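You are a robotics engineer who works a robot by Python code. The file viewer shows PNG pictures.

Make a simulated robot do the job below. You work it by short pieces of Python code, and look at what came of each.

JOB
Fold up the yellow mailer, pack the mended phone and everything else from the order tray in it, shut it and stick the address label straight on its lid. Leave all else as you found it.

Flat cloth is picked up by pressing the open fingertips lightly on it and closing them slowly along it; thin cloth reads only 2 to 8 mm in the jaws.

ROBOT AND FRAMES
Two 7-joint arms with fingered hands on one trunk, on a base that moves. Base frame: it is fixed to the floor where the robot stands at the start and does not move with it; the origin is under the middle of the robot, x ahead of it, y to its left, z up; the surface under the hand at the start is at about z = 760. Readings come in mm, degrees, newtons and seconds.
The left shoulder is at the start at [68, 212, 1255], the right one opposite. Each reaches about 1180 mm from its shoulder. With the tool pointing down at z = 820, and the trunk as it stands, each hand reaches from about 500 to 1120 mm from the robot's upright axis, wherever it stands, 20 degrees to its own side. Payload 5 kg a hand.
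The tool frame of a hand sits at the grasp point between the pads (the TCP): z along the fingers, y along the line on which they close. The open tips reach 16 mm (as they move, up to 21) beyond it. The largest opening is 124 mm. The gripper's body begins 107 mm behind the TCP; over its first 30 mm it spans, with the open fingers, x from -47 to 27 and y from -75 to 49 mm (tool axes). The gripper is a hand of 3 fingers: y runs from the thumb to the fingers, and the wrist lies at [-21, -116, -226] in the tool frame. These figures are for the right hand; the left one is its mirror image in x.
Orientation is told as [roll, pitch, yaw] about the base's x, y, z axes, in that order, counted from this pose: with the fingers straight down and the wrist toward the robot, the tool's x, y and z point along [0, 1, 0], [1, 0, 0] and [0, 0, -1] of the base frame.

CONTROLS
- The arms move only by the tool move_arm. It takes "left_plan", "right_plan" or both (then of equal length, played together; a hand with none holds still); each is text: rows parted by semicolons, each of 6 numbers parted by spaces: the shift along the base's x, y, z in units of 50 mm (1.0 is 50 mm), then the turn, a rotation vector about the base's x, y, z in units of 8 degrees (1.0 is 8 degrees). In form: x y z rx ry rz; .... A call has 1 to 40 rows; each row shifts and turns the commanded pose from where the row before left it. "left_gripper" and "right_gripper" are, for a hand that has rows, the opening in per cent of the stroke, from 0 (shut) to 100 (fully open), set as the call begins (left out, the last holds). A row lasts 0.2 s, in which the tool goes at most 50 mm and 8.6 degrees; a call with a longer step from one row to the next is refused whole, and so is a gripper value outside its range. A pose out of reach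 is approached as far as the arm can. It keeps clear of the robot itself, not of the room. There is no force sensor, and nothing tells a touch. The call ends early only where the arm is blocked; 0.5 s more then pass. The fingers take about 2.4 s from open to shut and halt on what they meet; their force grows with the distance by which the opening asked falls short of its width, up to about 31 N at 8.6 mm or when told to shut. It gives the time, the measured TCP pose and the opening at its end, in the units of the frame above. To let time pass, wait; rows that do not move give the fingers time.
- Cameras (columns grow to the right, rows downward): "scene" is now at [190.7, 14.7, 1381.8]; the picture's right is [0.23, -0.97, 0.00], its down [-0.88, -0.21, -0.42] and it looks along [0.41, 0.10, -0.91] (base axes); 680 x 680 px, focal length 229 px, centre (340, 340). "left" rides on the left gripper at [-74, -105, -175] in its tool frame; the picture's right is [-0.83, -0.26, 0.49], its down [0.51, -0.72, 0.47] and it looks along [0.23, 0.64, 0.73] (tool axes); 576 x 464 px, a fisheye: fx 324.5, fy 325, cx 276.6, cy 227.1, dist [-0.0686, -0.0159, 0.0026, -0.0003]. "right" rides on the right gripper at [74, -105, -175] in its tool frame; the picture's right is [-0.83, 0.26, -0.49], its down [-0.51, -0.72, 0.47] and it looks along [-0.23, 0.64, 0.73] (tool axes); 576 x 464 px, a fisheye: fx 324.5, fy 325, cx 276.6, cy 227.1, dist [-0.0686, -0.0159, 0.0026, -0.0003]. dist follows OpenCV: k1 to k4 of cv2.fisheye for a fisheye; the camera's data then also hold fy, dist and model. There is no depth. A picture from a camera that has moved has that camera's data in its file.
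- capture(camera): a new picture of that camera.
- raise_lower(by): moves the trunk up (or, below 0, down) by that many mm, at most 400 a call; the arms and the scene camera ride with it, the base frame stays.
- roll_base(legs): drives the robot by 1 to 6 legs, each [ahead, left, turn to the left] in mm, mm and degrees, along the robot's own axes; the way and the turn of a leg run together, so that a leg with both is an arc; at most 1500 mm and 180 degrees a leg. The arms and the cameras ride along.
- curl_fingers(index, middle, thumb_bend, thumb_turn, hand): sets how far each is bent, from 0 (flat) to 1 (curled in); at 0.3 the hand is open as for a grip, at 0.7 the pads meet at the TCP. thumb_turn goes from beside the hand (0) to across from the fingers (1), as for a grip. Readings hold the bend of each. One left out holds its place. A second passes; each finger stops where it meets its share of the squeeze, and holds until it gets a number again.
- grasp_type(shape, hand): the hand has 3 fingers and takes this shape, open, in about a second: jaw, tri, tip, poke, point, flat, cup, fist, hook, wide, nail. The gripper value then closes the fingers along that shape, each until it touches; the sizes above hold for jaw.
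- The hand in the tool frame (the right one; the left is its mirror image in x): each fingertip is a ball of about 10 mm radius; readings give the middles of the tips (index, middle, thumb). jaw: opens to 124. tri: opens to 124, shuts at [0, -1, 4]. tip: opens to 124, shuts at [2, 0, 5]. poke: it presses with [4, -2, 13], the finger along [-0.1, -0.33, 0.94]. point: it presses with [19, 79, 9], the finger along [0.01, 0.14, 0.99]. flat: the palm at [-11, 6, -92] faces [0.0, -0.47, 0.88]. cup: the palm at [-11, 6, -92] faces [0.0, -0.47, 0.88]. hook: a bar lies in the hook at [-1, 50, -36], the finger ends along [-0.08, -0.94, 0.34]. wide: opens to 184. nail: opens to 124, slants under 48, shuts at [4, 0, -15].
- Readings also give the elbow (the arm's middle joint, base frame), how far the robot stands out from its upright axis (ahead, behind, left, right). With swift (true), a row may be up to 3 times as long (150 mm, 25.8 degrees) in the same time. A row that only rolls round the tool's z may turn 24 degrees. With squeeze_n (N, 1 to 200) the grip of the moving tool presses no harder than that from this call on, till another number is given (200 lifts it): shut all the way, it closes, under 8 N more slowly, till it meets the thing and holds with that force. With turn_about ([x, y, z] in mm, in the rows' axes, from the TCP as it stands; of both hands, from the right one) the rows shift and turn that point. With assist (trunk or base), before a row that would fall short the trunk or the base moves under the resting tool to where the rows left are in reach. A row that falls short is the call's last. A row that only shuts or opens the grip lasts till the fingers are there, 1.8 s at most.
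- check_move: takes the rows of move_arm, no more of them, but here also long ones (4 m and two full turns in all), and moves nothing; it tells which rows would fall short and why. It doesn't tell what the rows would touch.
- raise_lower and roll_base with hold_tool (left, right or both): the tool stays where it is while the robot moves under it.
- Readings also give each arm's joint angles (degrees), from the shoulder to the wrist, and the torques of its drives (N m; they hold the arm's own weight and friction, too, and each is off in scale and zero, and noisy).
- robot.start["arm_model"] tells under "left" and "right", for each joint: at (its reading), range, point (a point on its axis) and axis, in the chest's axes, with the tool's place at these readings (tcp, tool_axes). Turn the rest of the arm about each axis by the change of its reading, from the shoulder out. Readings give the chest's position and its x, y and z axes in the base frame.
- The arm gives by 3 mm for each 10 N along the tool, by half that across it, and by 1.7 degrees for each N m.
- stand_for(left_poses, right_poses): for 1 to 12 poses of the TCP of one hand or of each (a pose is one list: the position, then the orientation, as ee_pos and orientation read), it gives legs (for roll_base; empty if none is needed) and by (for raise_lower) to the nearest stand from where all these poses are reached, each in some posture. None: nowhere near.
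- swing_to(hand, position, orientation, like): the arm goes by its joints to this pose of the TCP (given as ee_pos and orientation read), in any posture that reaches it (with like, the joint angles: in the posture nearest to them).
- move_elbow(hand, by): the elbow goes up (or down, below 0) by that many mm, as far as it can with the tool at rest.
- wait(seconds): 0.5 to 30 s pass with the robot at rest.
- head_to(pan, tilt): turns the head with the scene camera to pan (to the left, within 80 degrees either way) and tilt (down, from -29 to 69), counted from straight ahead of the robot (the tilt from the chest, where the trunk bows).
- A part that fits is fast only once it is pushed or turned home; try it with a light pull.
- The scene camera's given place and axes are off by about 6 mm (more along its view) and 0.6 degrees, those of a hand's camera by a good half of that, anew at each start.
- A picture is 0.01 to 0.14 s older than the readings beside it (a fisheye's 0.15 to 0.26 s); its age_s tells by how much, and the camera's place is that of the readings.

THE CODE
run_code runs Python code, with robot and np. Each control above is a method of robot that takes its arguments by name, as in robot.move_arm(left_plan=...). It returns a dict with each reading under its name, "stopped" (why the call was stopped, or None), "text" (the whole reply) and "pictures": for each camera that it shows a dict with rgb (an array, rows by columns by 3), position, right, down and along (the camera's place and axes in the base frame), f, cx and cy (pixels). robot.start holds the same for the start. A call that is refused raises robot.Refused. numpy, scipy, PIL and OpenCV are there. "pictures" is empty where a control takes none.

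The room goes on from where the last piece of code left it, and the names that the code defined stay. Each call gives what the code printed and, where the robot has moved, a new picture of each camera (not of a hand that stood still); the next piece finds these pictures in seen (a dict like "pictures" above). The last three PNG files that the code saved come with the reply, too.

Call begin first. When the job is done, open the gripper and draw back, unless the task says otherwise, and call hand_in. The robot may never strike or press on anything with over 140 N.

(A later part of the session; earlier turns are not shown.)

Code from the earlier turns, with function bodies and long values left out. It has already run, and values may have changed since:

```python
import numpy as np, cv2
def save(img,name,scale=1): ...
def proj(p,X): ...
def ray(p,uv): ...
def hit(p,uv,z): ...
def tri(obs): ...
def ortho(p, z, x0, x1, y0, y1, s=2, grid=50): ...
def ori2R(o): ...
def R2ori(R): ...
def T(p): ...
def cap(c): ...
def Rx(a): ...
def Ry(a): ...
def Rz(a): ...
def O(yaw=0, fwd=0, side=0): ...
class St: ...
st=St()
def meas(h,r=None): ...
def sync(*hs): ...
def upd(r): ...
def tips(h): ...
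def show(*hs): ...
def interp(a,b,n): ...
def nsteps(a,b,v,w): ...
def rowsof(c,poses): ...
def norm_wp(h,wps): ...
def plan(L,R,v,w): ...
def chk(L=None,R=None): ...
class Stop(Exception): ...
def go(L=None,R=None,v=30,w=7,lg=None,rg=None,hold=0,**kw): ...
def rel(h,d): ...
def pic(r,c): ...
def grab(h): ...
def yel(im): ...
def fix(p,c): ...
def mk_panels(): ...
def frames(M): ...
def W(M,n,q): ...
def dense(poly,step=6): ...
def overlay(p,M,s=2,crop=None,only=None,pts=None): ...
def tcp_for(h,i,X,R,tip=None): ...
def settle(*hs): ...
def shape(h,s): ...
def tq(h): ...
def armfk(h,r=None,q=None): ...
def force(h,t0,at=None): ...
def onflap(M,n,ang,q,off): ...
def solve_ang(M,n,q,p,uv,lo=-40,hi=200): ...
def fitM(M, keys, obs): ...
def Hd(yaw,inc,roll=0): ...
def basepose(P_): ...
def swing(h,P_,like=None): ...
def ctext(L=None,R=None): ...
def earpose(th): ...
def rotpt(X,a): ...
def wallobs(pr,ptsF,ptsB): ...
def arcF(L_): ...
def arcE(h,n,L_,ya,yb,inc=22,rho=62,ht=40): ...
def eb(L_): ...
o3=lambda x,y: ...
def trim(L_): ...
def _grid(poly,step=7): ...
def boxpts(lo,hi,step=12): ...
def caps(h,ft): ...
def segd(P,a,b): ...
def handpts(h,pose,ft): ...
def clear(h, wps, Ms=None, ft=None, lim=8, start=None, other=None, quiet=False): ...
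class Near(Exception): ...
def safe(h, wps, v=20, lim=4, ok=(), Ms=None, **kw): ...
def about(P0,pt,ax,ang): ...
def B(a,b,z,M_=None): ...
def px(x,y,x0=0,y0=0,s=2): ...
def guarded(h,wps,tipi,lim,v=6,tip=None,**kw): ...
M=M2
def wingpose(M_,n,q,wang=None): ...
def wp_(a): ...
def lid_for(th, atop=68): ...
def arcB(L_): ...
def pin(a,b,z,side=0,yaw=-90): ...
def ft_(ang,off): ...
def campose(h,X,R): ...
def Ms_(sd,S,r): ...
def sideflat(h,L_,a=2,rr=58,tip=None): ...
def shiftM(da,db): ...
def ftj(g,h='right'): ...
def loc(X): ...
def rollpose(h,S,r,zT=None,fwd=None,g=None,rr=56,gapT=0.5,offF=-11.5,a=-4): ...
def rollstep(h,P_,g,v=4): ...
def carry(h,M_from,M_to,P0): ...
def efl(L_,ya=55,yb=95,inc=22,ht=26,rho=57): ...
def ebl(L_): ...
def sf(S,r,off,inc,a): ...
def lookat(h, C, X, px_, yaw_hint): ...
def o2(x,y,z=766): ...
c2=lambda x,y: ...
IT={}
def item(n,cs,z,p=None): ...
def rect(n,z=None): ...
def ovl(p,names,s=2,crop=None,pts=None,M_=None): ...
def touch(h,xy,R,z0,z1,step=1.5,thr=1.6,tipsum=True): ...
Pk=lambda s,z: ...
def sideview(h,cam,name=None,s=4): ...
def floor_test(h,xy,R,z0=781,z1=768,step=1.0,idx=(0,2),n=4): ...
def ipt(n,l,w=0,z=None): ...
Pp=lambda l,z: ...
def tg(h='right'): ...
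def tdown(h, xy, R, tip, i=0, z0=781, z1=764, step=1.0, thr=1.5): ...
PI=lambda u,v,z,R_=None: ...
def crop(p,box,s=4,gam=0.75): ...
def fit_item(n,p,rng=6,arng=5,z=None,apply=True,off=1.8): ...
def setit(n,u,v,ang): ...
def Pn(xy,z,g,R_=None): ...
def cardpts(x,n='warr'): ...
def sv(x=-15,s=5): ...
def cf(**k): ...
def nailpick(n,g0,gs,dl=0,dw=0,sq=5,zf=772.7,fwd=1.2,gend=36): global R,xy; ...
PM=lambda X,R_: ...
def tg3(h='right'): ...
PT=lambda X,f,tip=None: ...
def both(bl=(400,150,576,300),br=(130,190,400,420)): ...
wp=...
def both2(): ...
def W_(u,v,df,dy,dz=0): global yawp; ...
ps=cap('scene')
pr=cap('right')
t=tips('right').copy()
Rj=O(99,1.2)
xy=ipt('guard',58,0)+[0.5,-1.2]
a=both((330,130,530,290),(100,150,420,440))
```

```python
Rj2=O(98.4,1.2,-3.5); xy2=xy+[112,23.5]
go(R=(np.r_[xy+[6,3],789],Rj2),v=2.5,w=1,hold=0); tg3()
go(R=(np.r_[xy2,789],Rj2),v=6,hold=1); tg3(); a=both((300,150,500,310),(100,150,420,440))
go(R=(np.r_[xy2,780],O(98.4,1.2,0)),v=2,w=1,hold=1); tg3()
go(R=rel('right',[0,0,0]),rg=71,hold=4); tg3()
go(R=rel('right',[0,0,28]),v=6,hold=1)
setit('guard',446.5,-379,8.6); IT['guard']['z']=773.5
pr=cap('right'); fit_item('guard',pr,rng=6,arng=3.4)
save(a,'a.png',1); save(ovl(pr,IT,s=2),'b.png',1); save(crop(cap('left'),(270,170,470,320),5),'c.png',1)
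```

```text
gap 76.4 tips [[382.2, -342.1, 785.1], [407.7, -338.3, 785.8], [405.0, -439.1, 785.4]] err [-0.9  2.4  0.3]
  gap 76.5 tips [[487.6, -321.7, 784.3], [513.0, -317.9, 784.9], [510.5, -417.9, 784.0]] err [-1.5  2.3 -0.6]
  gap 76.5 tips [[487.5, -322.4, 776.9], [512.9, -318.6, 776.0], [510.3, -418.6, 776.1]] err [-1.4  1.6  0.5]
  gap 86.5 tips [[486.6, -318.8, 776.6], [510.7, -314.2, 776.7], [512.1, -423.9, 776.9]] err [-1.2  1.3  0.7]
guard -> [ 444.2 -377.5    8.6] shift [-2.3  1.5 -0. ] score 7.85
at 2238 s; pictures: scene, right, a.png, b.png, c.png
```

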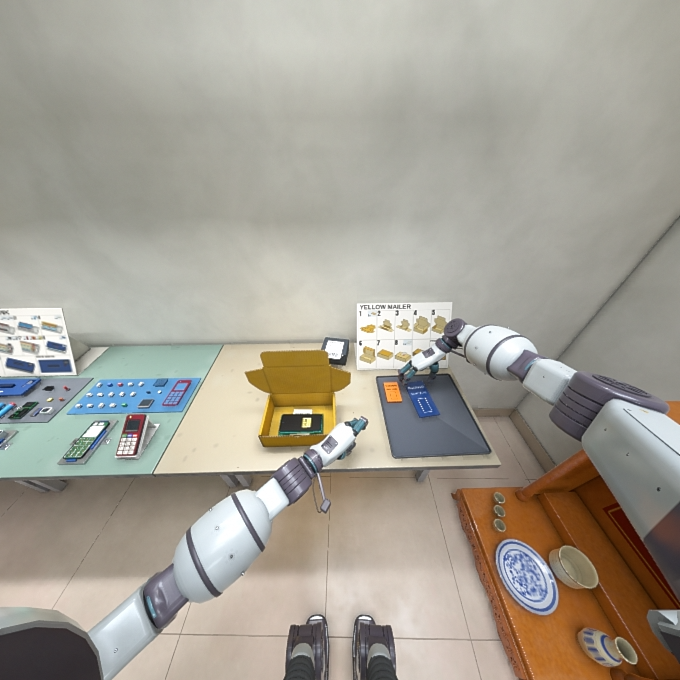

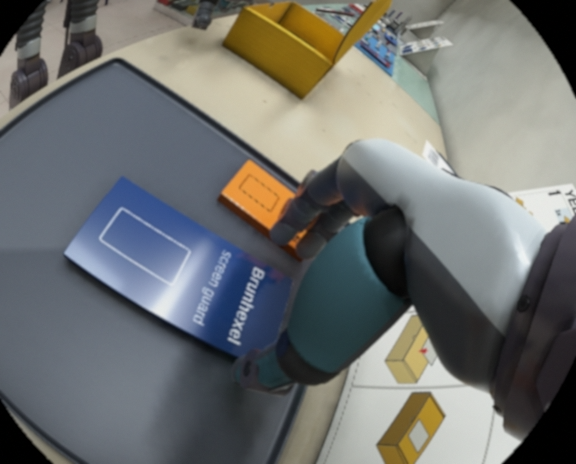

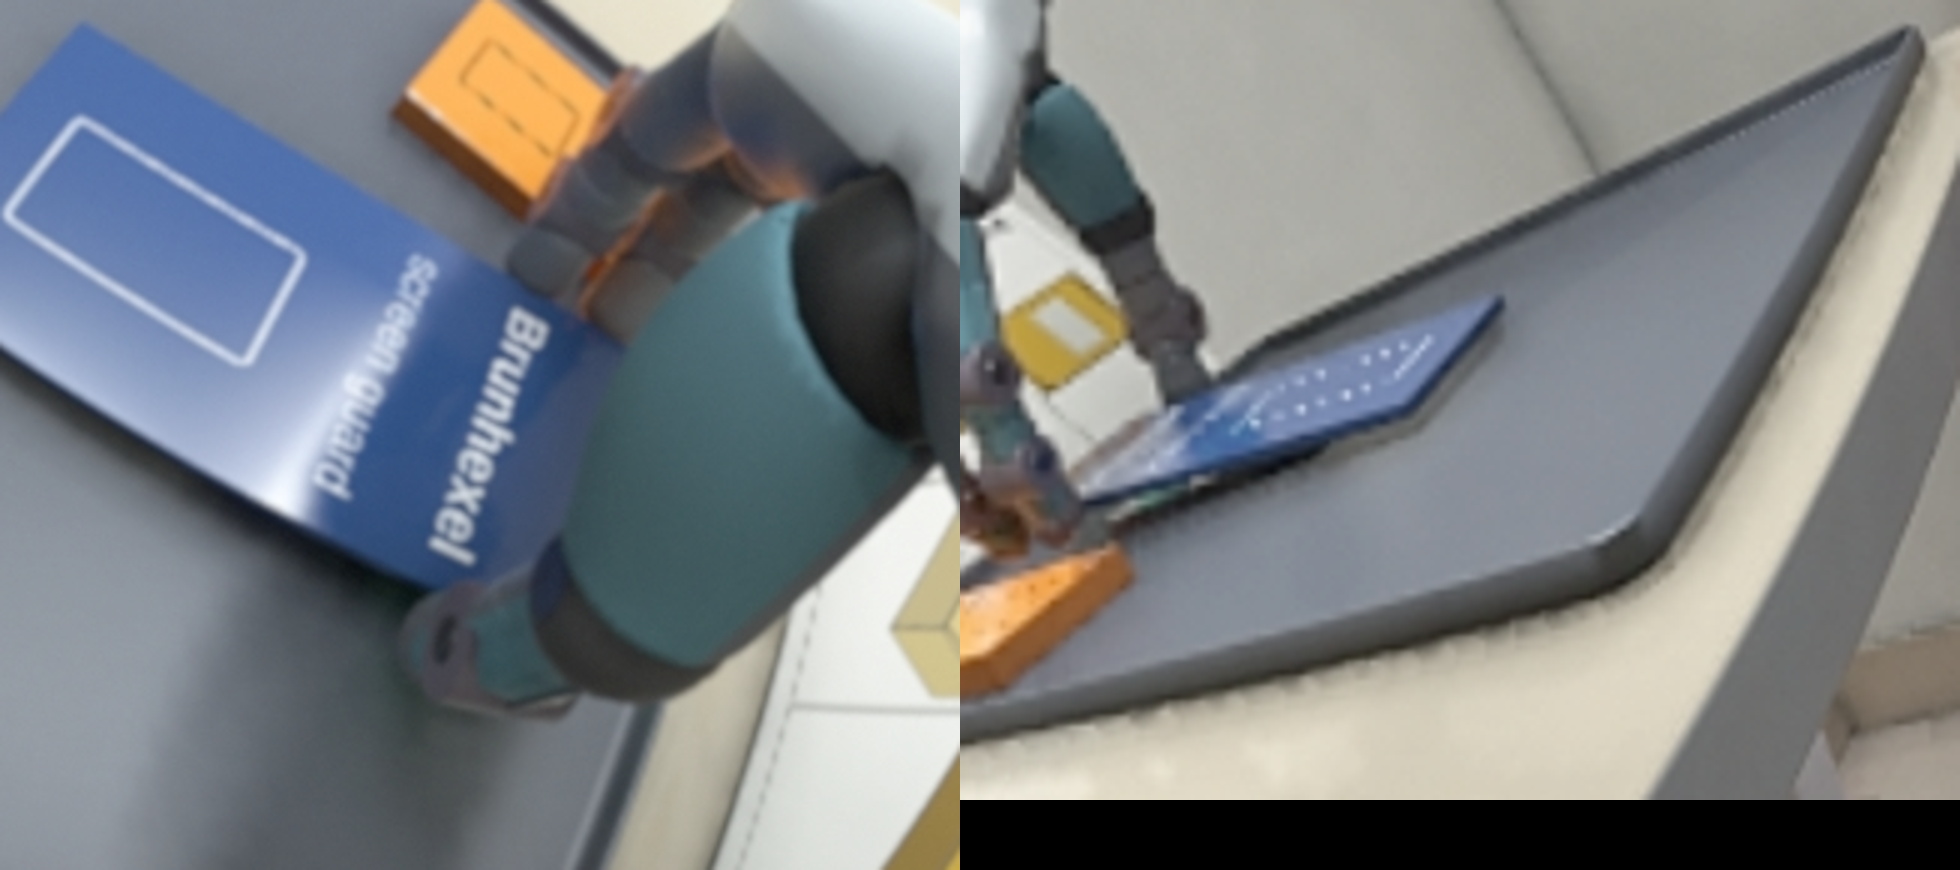

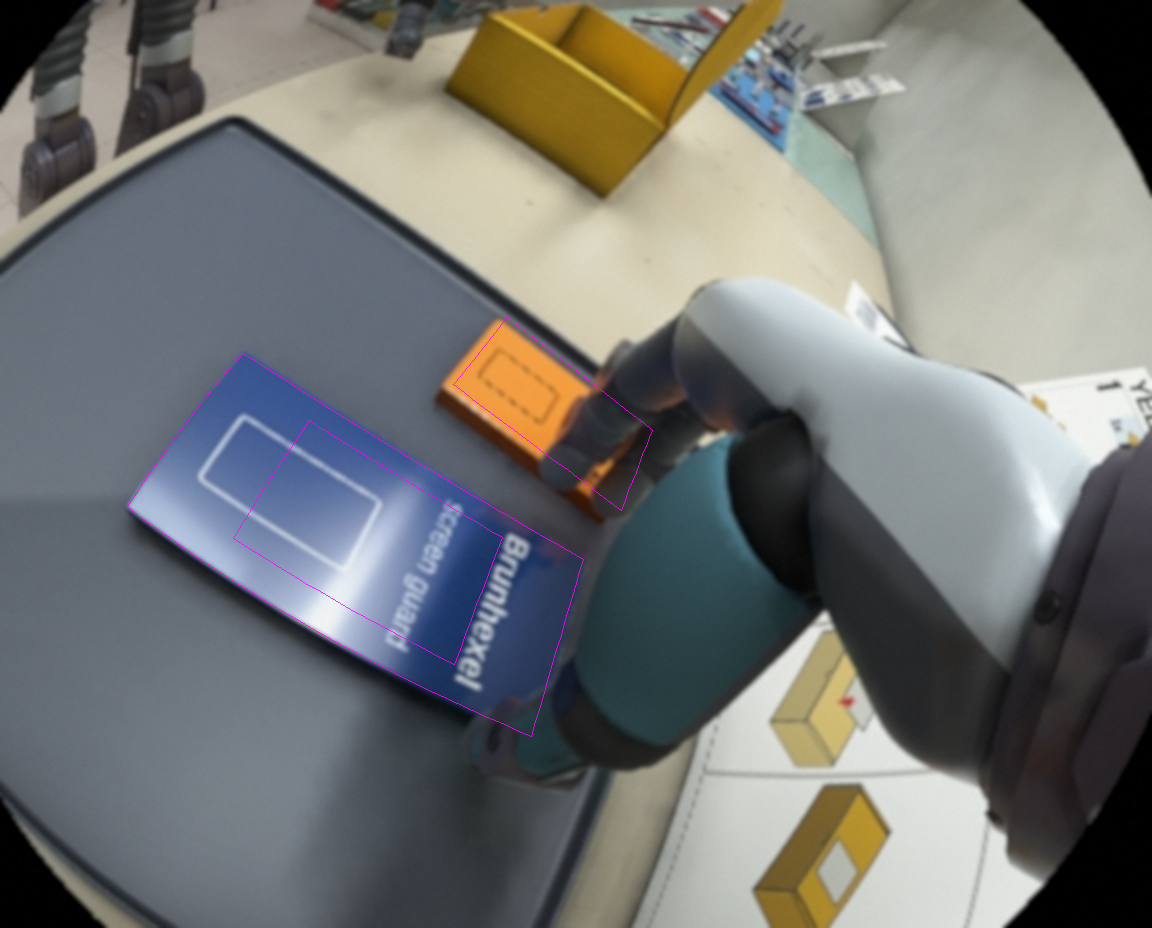

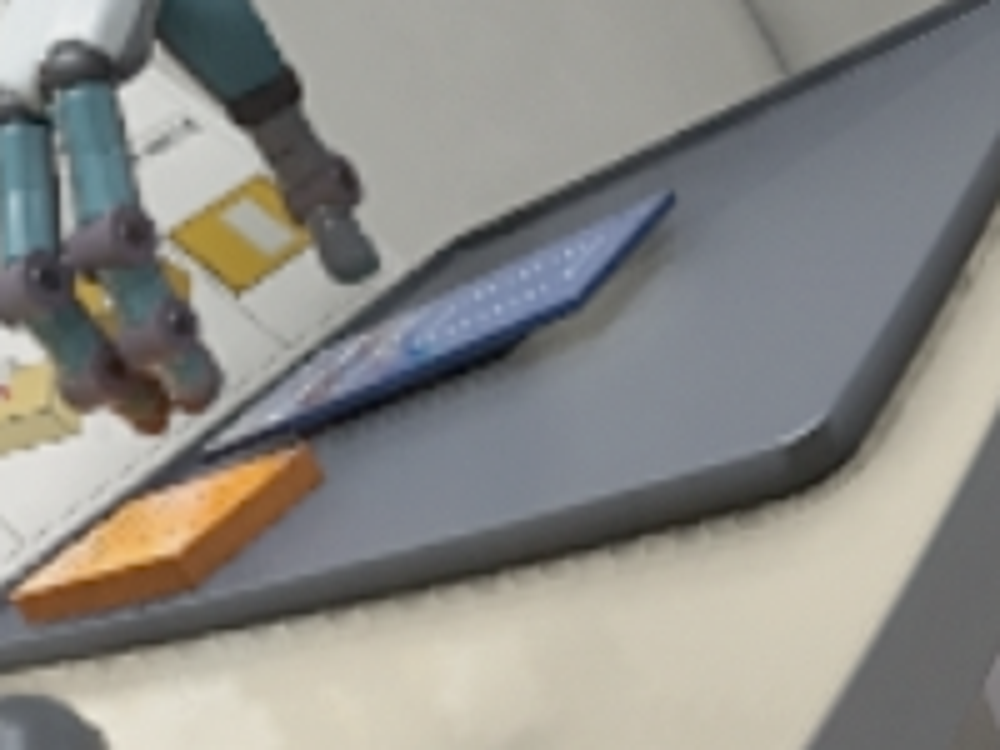

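```python
import inspect
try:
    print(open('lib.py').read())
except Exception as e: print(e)
p=cap('right'); save(ovl(p,['guard','cable'],s=2),'a.png',1)
p=cap('left'); save(ovl(p,['guard','cable'],s=2),'b.png',1)
p=cap('scene'); save(ovl(p,['guard','cable'],s=3,crop=(170,150,600,450),M_=M),'c.png',1)
```

```text
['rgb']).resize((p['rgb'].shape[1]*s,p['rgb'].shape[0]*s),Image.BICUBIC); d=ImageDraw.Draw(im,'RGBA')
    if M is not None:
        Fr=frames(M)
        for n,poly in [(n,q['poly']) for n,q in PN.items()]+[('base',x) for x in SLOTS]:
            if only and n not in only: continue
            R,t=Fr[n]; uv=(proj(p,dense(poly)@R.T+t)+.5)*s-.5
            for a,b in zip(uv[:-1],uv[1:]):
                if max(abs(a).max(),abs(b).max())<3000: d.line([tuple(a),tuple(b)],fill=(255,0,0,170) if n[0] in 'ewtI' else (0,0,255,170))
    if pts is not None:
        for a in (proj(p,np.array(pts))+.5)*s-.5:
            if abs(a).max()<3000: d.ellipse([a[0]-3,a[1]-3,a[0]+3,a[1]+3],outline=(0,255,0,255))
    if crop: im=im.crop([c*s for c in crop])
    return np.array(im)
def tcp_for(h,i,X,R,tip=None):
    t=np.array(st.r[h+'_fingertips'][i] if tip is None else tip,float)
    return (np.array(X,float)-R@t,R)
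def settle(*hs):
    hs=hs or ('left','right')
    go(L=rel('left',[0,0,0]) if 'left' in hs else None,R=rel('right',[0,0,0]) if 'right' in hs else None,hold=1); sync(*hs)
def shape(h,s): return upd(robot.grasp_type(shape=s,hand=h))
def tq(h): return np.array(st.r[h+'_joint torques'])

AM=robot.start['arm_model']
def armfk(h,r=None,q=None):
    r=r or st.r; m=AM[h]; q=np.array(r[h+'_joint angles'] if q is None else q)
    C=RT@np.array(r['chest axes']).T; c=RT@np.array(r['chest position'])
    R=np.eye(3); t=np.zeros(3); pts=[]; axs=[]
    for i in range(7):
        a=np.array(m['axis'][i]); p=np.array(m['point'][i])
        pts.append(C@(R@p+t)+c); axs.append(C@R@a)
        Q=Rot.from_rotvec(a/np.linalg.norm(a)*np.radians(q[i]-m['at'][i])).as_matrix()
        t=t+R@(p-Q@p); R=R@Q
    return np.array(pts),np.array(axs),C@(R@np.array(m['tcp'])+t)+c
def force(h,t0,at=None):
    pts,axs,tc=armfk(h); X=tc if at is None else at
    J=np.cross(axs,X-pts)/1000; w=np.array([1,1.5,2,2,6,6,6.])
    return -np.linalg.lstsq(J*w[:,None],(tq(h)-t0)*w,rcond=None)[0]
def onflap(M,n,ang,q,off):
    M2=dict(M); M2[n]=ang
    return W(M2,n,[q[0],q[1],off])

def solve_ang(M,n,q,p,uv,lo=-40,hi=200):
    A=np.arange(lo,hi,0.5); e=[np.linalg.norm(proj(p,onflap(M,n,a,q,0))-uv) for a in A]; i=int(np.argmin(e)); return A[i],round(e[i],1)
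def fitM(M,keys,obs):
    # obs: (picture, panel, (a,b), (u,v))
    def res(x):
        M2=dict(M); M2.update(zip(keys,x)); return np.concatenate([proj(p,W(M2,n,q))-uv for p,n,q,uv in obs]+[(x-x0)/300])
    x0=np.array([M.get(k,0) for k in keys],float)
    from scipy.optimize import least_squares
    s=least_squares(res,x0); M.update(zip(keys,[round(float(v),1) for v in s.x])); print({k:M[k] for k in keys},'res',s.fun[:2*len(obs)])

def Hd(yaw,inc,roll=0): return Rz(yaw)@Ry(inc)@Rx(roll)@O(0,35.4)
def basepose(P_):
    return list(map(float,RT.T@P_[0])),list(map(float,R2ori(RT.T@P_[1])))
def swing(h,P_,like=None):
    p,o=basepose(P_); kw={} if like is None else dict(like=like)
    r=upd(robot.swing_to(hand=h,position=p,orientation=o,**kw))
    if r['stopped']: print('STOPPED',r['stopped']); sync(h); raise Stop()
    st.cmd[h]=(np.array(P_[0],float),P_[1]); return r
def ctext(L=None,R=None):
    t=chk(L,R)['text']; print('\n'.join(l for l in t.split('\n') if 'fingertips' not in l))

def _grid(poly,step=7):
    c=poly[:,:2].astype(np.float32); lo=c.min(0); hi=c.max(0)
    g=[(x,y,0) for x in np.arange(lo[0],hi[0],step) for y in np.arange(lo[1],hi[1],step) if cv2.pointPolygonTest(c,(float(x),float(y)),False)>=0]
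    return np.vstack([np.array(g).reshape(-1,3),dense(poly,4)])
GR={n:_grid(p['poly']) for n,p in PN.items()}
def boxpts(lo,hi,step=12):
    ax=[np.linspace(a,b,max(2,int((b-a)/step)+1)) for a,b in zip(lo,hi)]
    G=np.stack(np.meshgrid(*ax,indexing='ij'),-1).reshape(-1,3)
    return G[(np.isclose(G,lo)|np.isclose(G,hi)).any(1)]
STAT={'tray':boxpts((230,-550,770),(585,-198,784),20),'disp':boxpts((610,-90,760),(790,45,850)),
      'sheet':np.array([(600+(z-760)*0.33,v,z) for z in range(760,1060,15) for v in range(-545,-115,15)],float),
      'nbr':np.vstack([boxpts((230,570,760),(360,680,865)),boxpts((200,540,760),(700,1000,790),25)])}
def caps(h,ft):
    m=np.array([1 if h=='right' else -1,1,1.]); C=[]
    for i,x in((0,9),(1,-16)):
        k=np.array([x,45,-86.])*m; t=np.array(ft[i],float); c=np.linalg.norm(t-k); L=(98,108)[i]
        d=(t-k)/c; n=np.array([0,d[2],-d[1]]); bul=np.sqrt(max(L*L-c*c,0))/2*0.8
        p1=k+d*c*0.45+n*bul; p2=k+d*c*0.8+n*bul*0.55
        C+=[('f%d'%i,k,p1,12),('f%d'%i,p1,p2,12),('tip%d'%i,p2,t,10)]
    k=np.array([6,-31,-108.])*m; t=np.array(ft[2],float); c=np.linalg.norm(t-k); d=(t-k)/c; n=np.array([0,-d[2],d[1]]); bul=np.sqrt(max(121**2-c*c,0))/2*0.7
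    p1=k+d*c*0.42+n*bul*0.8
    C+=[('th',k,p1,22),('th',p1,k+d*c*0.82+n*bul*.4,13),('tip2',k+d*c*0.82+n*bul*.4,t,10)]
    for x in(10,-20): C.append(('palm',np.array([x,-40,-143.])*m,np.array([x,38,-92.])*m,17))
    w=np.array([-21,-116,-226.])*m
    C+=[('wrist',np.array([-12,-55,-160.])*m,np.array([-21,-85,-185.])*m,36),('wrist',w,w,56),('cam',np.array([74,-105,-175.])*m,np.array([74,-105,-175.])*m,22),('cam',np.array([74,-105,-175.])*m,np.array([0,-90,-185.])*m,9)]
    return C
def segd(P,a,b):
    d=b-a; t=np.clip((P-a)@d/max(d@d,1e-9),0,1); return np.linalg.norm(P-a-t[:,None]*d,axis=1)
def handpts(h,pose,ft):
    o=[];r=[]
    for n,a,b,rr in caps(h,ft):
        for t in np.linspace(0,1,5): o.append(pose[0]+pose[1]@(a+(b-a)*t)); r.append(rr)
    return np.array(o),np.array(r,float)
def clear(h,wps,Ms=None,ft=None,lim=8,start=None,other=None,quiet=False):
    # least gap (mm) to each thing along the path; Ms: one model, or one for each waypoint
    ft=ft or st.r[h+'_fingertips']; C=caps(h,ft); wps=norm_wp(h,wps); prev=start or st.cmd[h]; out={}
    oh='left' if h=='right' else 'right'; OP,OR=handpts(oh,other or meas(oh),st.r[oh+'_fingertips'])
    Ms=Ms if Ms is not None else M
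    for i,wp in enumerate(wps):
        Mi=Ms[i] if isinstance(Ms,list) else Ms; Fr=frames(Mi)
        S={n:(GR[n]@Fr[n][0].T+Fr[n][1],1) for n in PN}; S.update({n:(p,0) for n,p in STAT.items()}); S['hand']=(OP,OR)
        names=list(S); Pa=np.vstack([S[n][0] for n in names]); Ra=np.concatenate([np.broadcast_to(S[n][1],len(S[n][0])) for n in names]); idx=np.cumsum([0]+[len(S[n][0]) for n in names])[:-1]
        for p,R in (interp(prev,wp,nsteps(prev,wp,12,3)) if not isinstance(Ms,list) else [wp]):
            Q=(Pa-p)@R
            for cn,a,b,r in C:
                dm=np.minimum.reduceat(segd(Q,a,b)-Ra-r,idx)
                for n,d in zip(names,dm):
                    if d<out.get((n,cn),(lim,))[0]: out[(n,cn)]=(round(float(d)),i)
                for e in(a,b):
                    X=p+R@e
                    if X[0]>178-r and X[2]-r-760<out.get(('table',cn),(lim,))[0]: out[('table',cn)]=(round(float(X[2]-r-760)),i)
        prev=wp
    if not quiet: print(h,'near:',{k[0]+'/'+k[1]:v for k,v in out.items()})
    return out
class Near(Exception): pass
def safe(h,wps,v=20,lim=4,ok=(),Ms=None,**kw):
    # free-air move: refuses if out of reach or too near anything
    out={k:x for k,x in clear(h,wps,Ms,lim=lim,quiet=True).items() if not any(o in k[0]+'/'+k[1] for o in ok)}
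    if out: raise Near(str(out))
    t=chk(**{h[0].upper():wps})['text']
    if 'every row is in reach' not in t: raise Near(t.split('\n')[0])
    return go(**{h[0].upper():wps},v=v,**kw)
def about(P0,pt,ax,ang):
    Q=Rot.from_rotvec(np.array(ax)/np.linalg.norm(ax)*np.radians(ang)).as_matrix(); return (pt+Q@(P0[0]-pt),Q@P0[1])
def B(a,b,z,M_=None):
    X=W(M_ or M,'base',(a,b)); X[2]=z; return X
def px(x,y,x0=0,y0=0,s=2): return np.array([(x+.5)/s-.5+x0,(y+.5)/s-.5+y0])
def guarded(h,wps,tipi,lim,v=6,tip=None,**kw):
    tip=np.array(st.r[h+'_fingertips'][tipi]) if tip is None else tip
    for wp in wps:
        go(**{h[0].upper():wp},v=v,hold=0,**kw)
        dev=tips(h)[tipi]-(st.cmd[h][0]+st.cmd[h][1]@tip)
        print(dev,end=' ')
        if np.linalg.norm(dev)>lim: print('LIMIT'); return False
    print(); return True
at 2238 s; pictures: a.png, b.png, c.png
```

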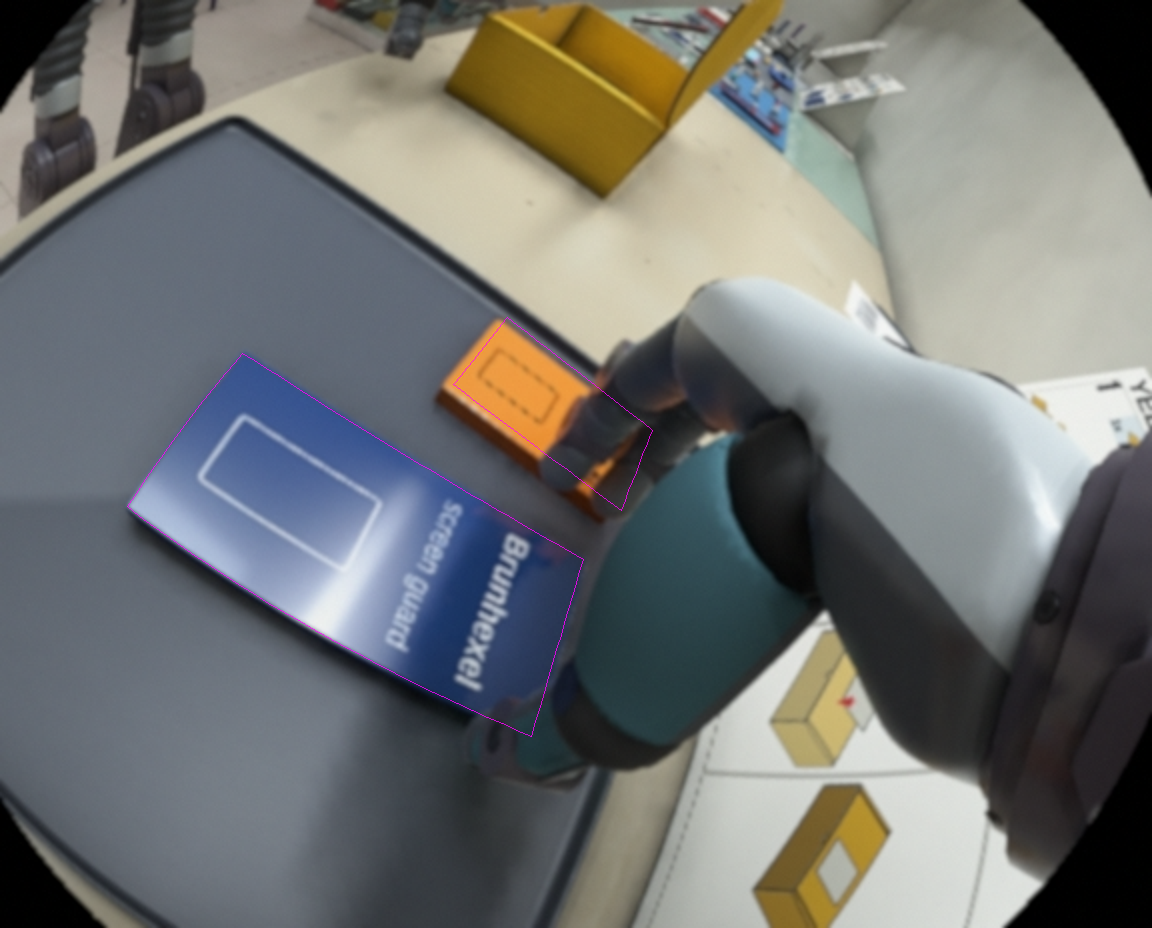

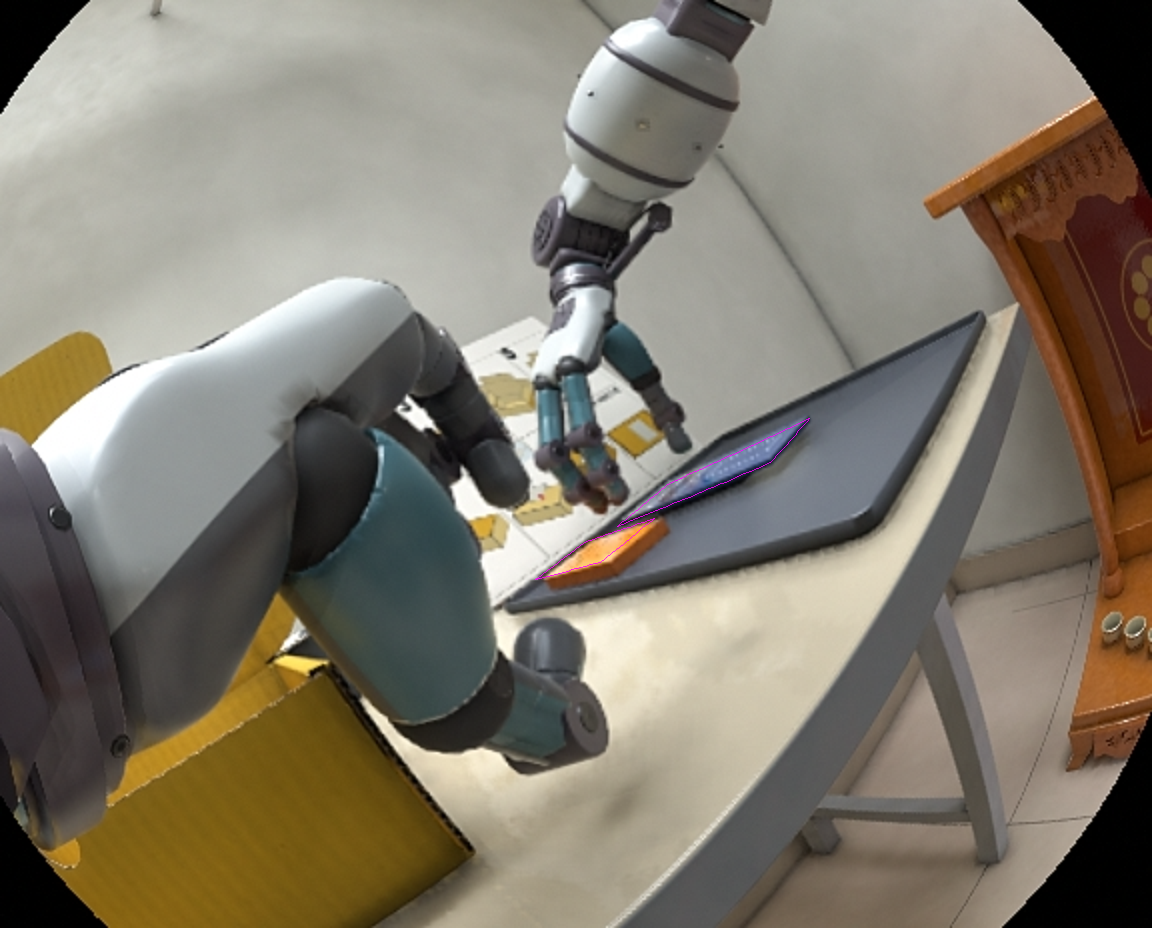

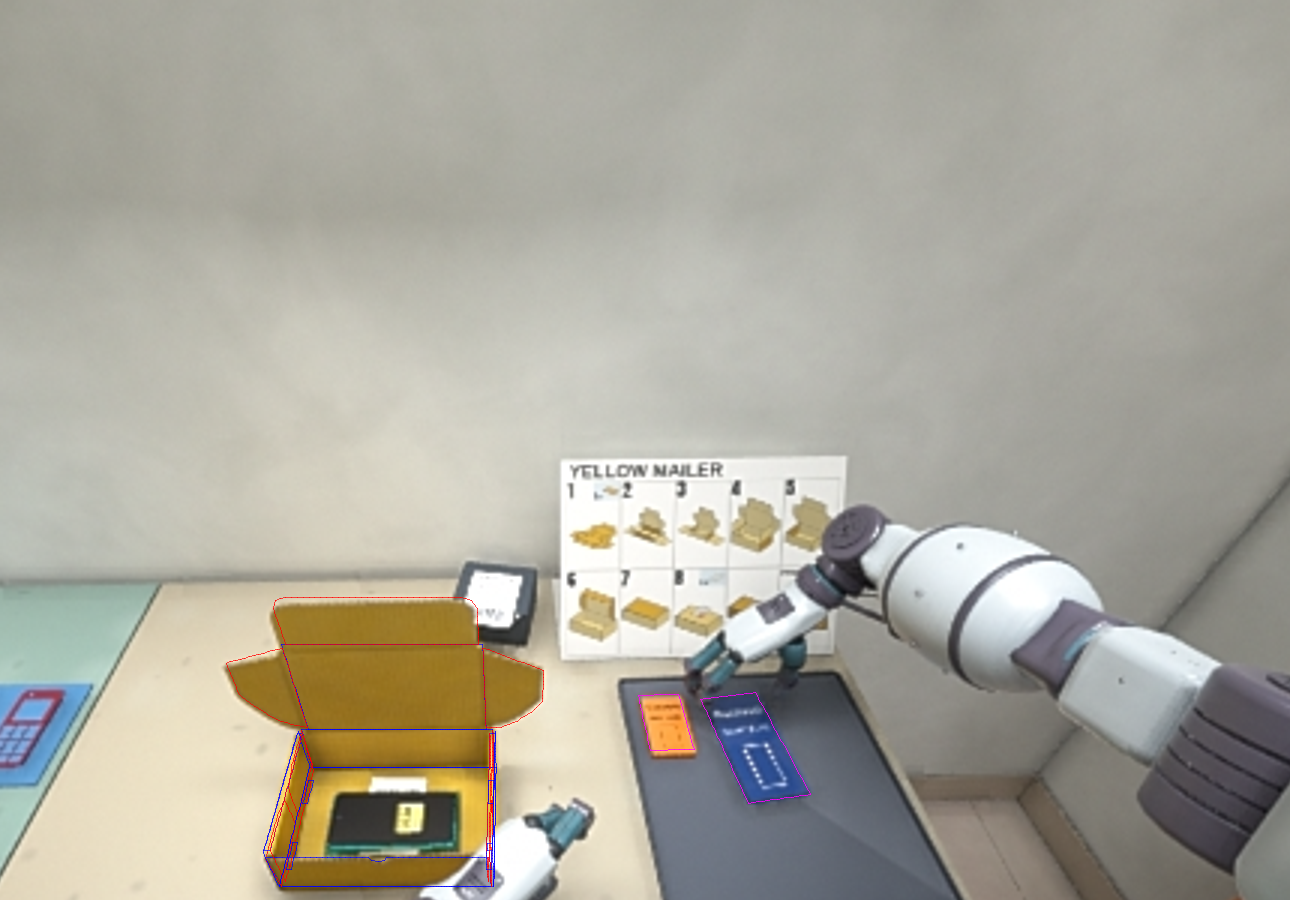

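```python
R=O(98.6,1.2)
xy=ipt('guard',-2,0)[:2]
print(xy)
safe('right',[(np.r_[xy,806],R)],v=15,lim=4,ok=('tray',),rg=75)
go(R=(np.r_[xy,790],R),v=6,hold=2); tg3()
e=(meas('right')[0]-st.cmd['right'][0])[:2]; xy=xy-e*0.7
go(R=(np.r_[xy,783],R),v=4,hold=1); tg3()
p=cap('right'); fit_item('guard',p,rng=2,arng=1.7,apply=False); save(ovl(p,['guard','cable'],s=2),'a.png',1)
p=cap('left'); save(ovl(p,['guard'],s=4,crop=(240,170,440,320),pts=tips('right')),'b.png',1)
```

```text
[ 442.3 -377.8]
  gap 90.5 tips [[421.9, -322.3, 786.8], [446.6, -318.6, 787.3], [447.2, -432.4, 787.4]] err [-3.3  1.2  1.4]
  gap 90.5 tips [[423.8, -322.7, 779.6], [448.5, -318.9, 780.1], [449.1, -432.8, 780.2]] err [-3.8  1.8  1.2]
guard -> [ 445.4 -377.2    8.4] shift [ 1.2  0.2 -0.2] score 6.45
at 2241 s; pictures: scene, right, a.png, b.png
```

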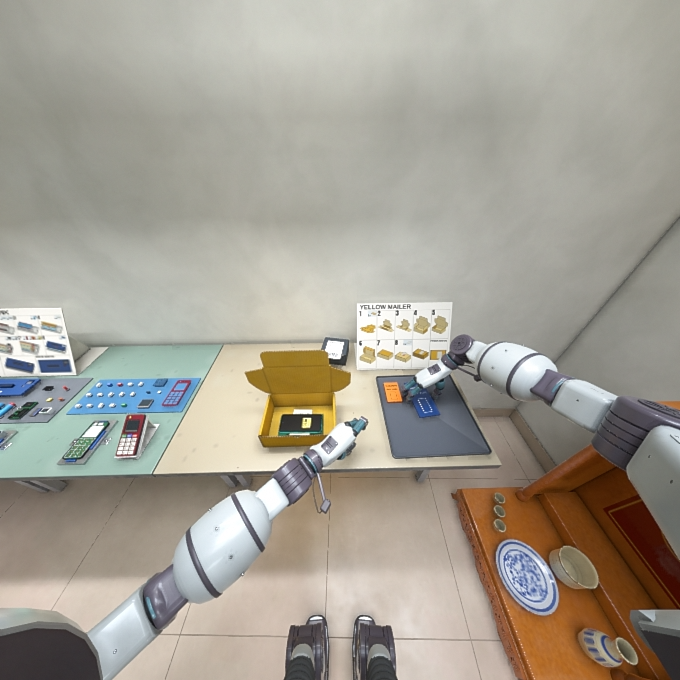

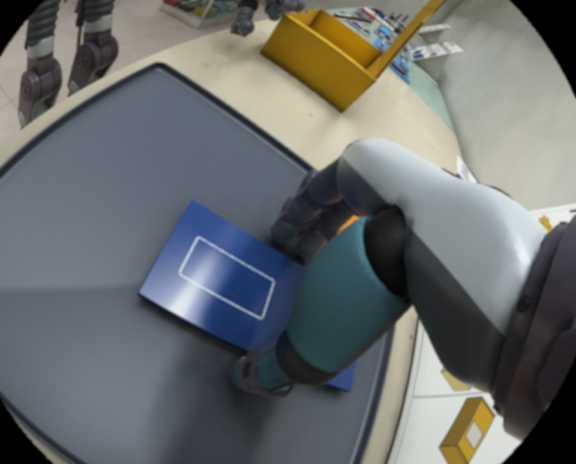

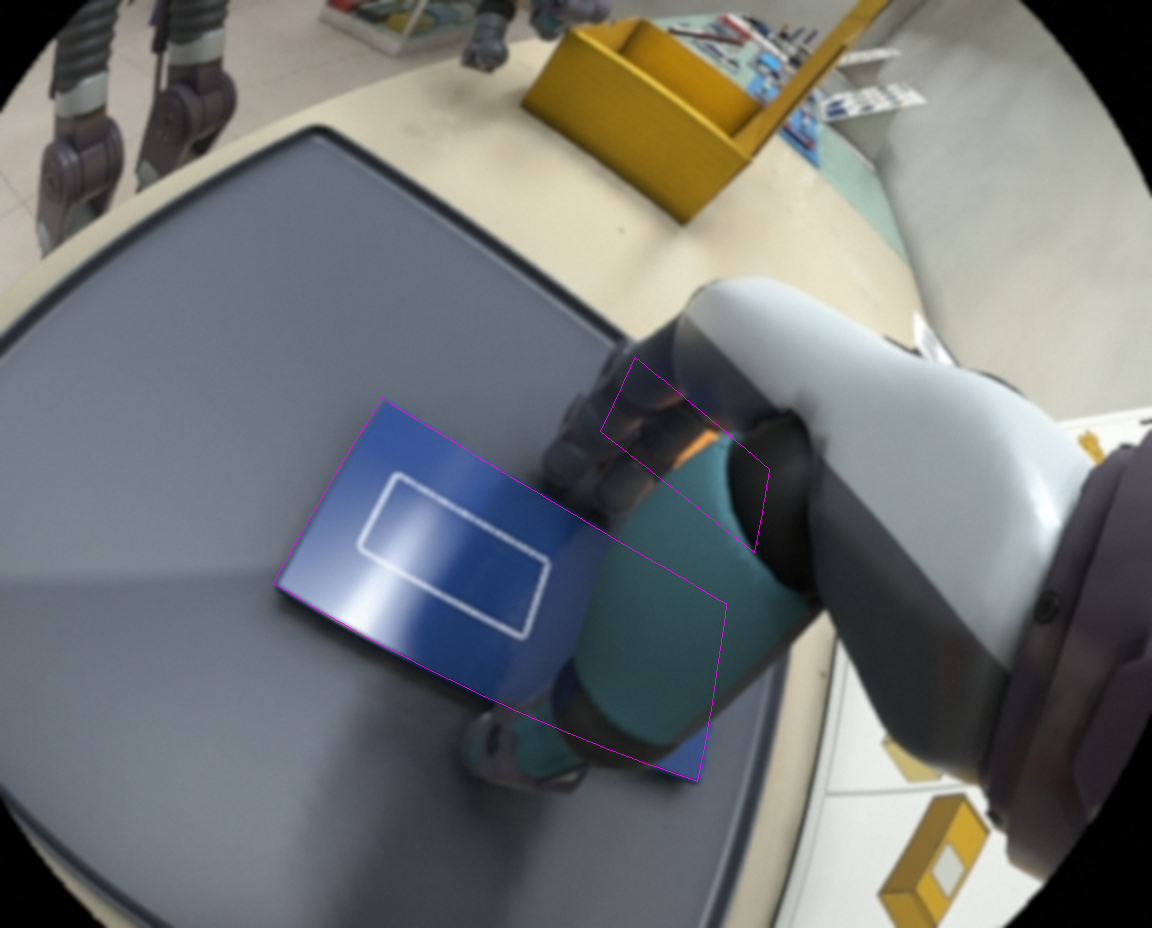

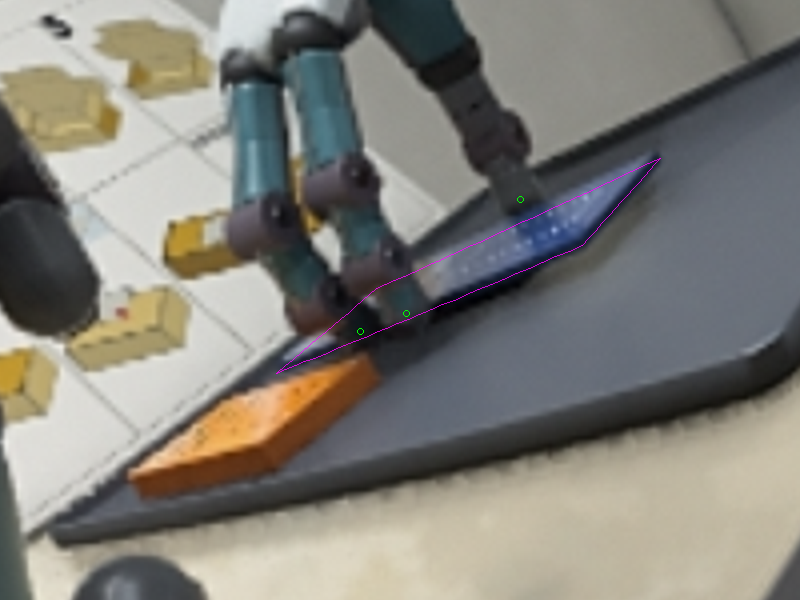

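```python
xy=xy+np.array([2.3,-0.3])
for z in (780,778,776.5): go(R=(np.r_[xy,z],R),v=2,hold=1); print(z,end=''); tg3()
go(R=rel('right',[0,0,0]),rg=55,squeeze_n=5,hold=8); tg3()
go(R=rel('right',[0,0,0]),hold=4); tg3()
p=cap('left'); save(ovl(p,['guard'],s=4,crop=(240,170,440,320),pts=tips('right')),'a.png',1)
go(R=rel('right',[0,0,10]),v=2,hold=2); tg3()
p=cap('left'); save(ovl(p,['guard'],s=4,crop=(240,170,440,320),pts=tips('right')),'b.png',1)
```

```text
780  gap 90.5 tips [[427.8, -322.3, 775.6], [452.4, -318.5, 776.1], [453.2, -432.4, 776.2]] err [-2.   2.5  0.2]
778  gap 90.5 tips [[427.8, -323.3, 775.2], [452.5, -319.6, 775.7], [453.1, -433.4, 776.0]] err [-2.1  1.4  1.9]
776.5  gap 95.0 tips [[427.8, -323.0, 774.8], [452.4, -319.1, 775.3], [454.2, -433.4, 775.2]] err [-1.8  1.9  3.3]
  gap 80.1 tips [[429.4, -334.4, 775.2], [454.2, -329.8, 775.0], [452.8, -431.3, 775.1]] err [-1.8  1.1  3.4]
  gap 80.1 tips [[429.4, -334.4, 775.3], [454.2, -329.8, 775.1], [452.8, -431.3, 775.2]] err [-1.8  1.1  3.5]
  gap 80.1 tips [[428.2, -333.4, 784.1], [453.0, -328.8, 783.9], [451.4, -430.3, 782.8]] err [-3.   2.1  1.7]
at 2248 s; pictures: scene, right, a.png, b.png
```

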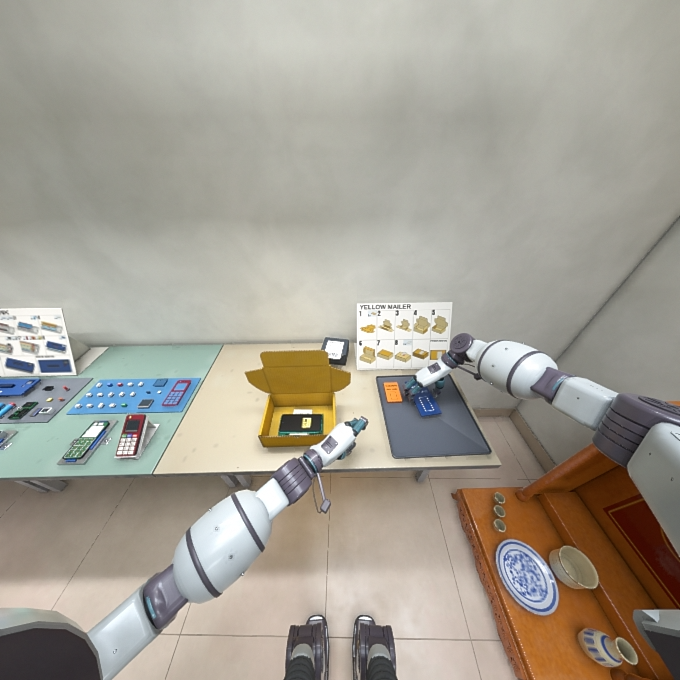

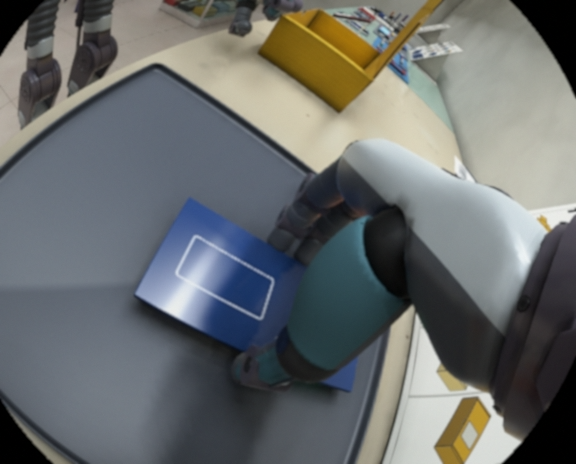

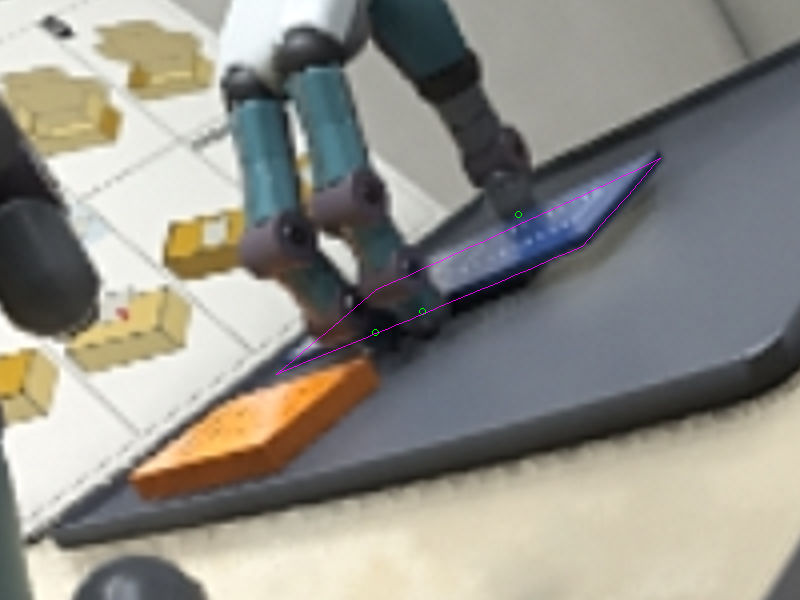

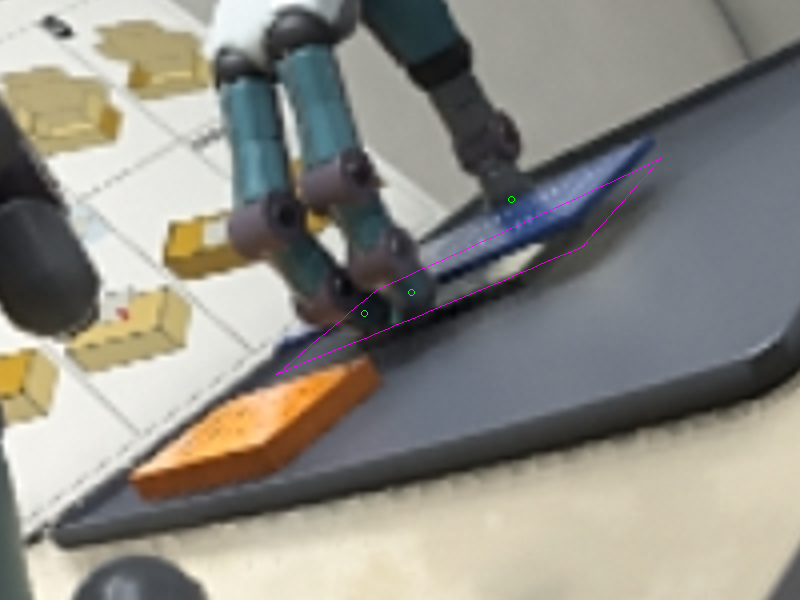

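```python
print(wp if 'wp' in globals() else None)
LBOX=(np.array([250,290,960.]),O(-55,20))
safe('left',[(np.array([255,-100,930.]),O(-45,42)),(np.array([250,60,995.]),O(-50,25)),LBOX],v=30,lim=10)
tg3()
Rbx=O(0,1.4)
wpg=[(np.array([444,-378,800.]),O(98.6,1.2)),(np.array([400,-350,815.]),O(75,1.2)),(np.array([325,-260,830.]),O(10,1.3))]
safe('right',wpg,v=12,w=4,lim=4,ok=('tray',)); tg3()
```

```text
[((400, -350, 815), array([[-1. ,  0.3,  0. ],
       [ 0.3,  1. ,  0. ],
       [ 0. ,  0. , -1. ]])), ((325, -260, 830), array([[-0.2,  1. ,  0. ],
       [ 1. ,  0.2,  0. ],
       [ 0. ,  0. , -1. ]])), ((315, -200, 872), array([[ 0.,  1.,  0.],
       [ 1.,  0.,  0.],
       [ 0.,  0., -1.]])), ((312, -160, 878), array([[ 0.,  1.,  0.],
       [ 1.,  0.,  0.],
       [ 0.,  0., -1.]])), (array([314.,  89., 878.]), array([[ 0.,  1.,  0.],
       [ 1.,  0.,  0.],
       [ 0.,  0., -1.]])), (array([332.,  91., 875.]), array([[ 0.,  1.,  0.],
       [ 1.,  0.,  0.],
       [ 0.,  0., -1.]])), (array([332.,  91., 795.]), array([[ 0.,  1.,  0.],
       [ 1.,  0.,  0.],
       [ 0.,  0., -1.]]))]
  gap 80.1 tips [[429.3, -332.8, 783.0], [454.0, -328.2, 782.8], [452.4, -429.7, 781.7]] err [-2.   2.7  0.6]
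  gap 76.3 tips [[367.0, -241.3, 828.0], [372.4, -266.0, 827.7], [272.5, -267.9, 828.2]] err [-1.   1.6  2.1]
at 2258 s; pictures: scene, right, left
```

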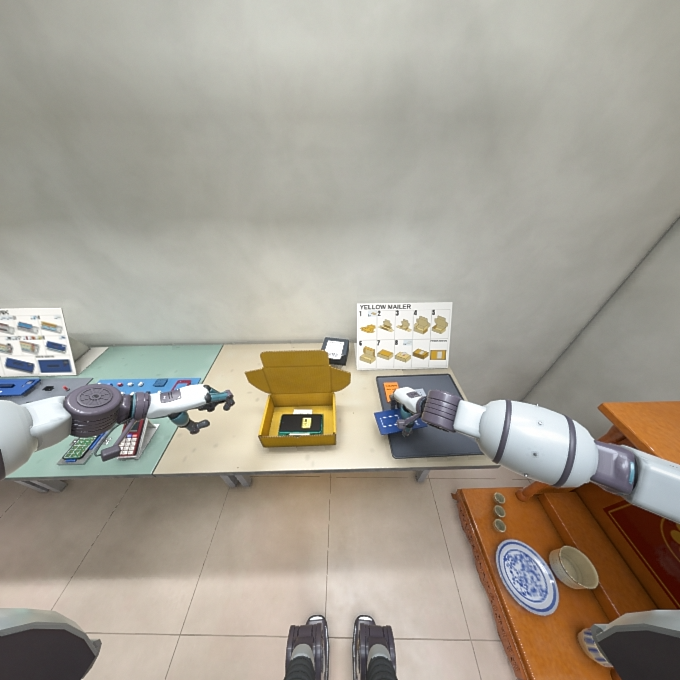

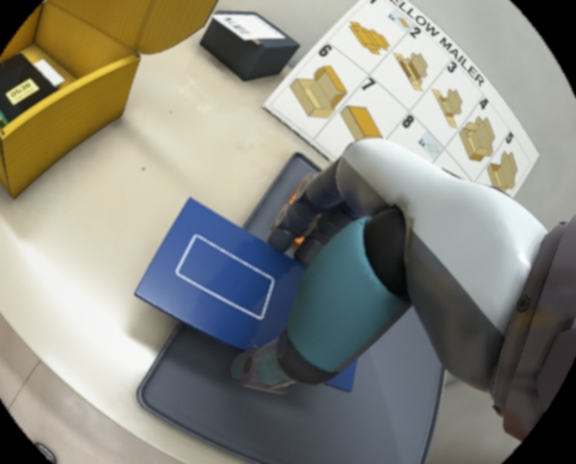

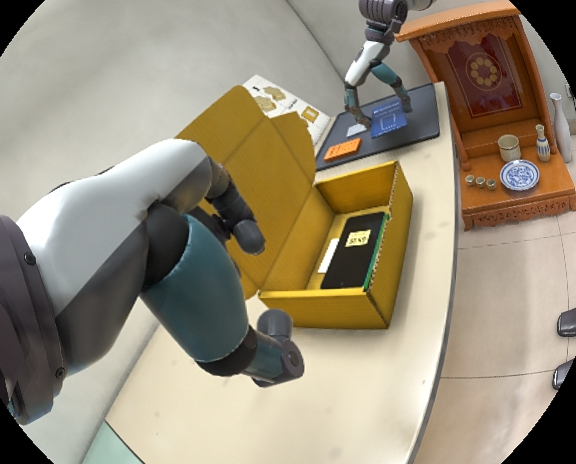

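```python
wpg=[(np.array([315,-200,872.]),Rbx),(np.array([312,-160,878.]),Rbx),(B(-22,0,878),Rbx),(B(-6,2,875),Rbx)]
clear('right',wpg+[(B(-6,2,793),Rbx)],lim=10)
safe('right',wpg,v=12,w=4,lim=2); tg3()
go(R=(B(-6,2,830),Rbx),v=8,hold=1); tg3()
p=cap('left'); save(crop(p,(230,130,450,340),4),'a.png',1)
p=cap('scene'); save(crop(p,(230,340,370,470),6),'b.png',1)
```

```text
right near: {'lid/f1': (8, 3), 'F/th': (7, 4), 'B/f1': (9, 4)}
  gap 76.3 tips [[373.3, 101.6, 872.9], [374.3, 76.4, 872.7], [275.6, 91.9, 872.9]] err [-2.   1.3  1.9]
  gap 76.3 tips [[373.2, 101.0, 826.3], [374.2, 75.8, 826.1], [275.5, 91.3, 826.3]] err [-2.1  0.7  0.3]
at 2267 s; pictures: scene, right, a.png, b.png
```

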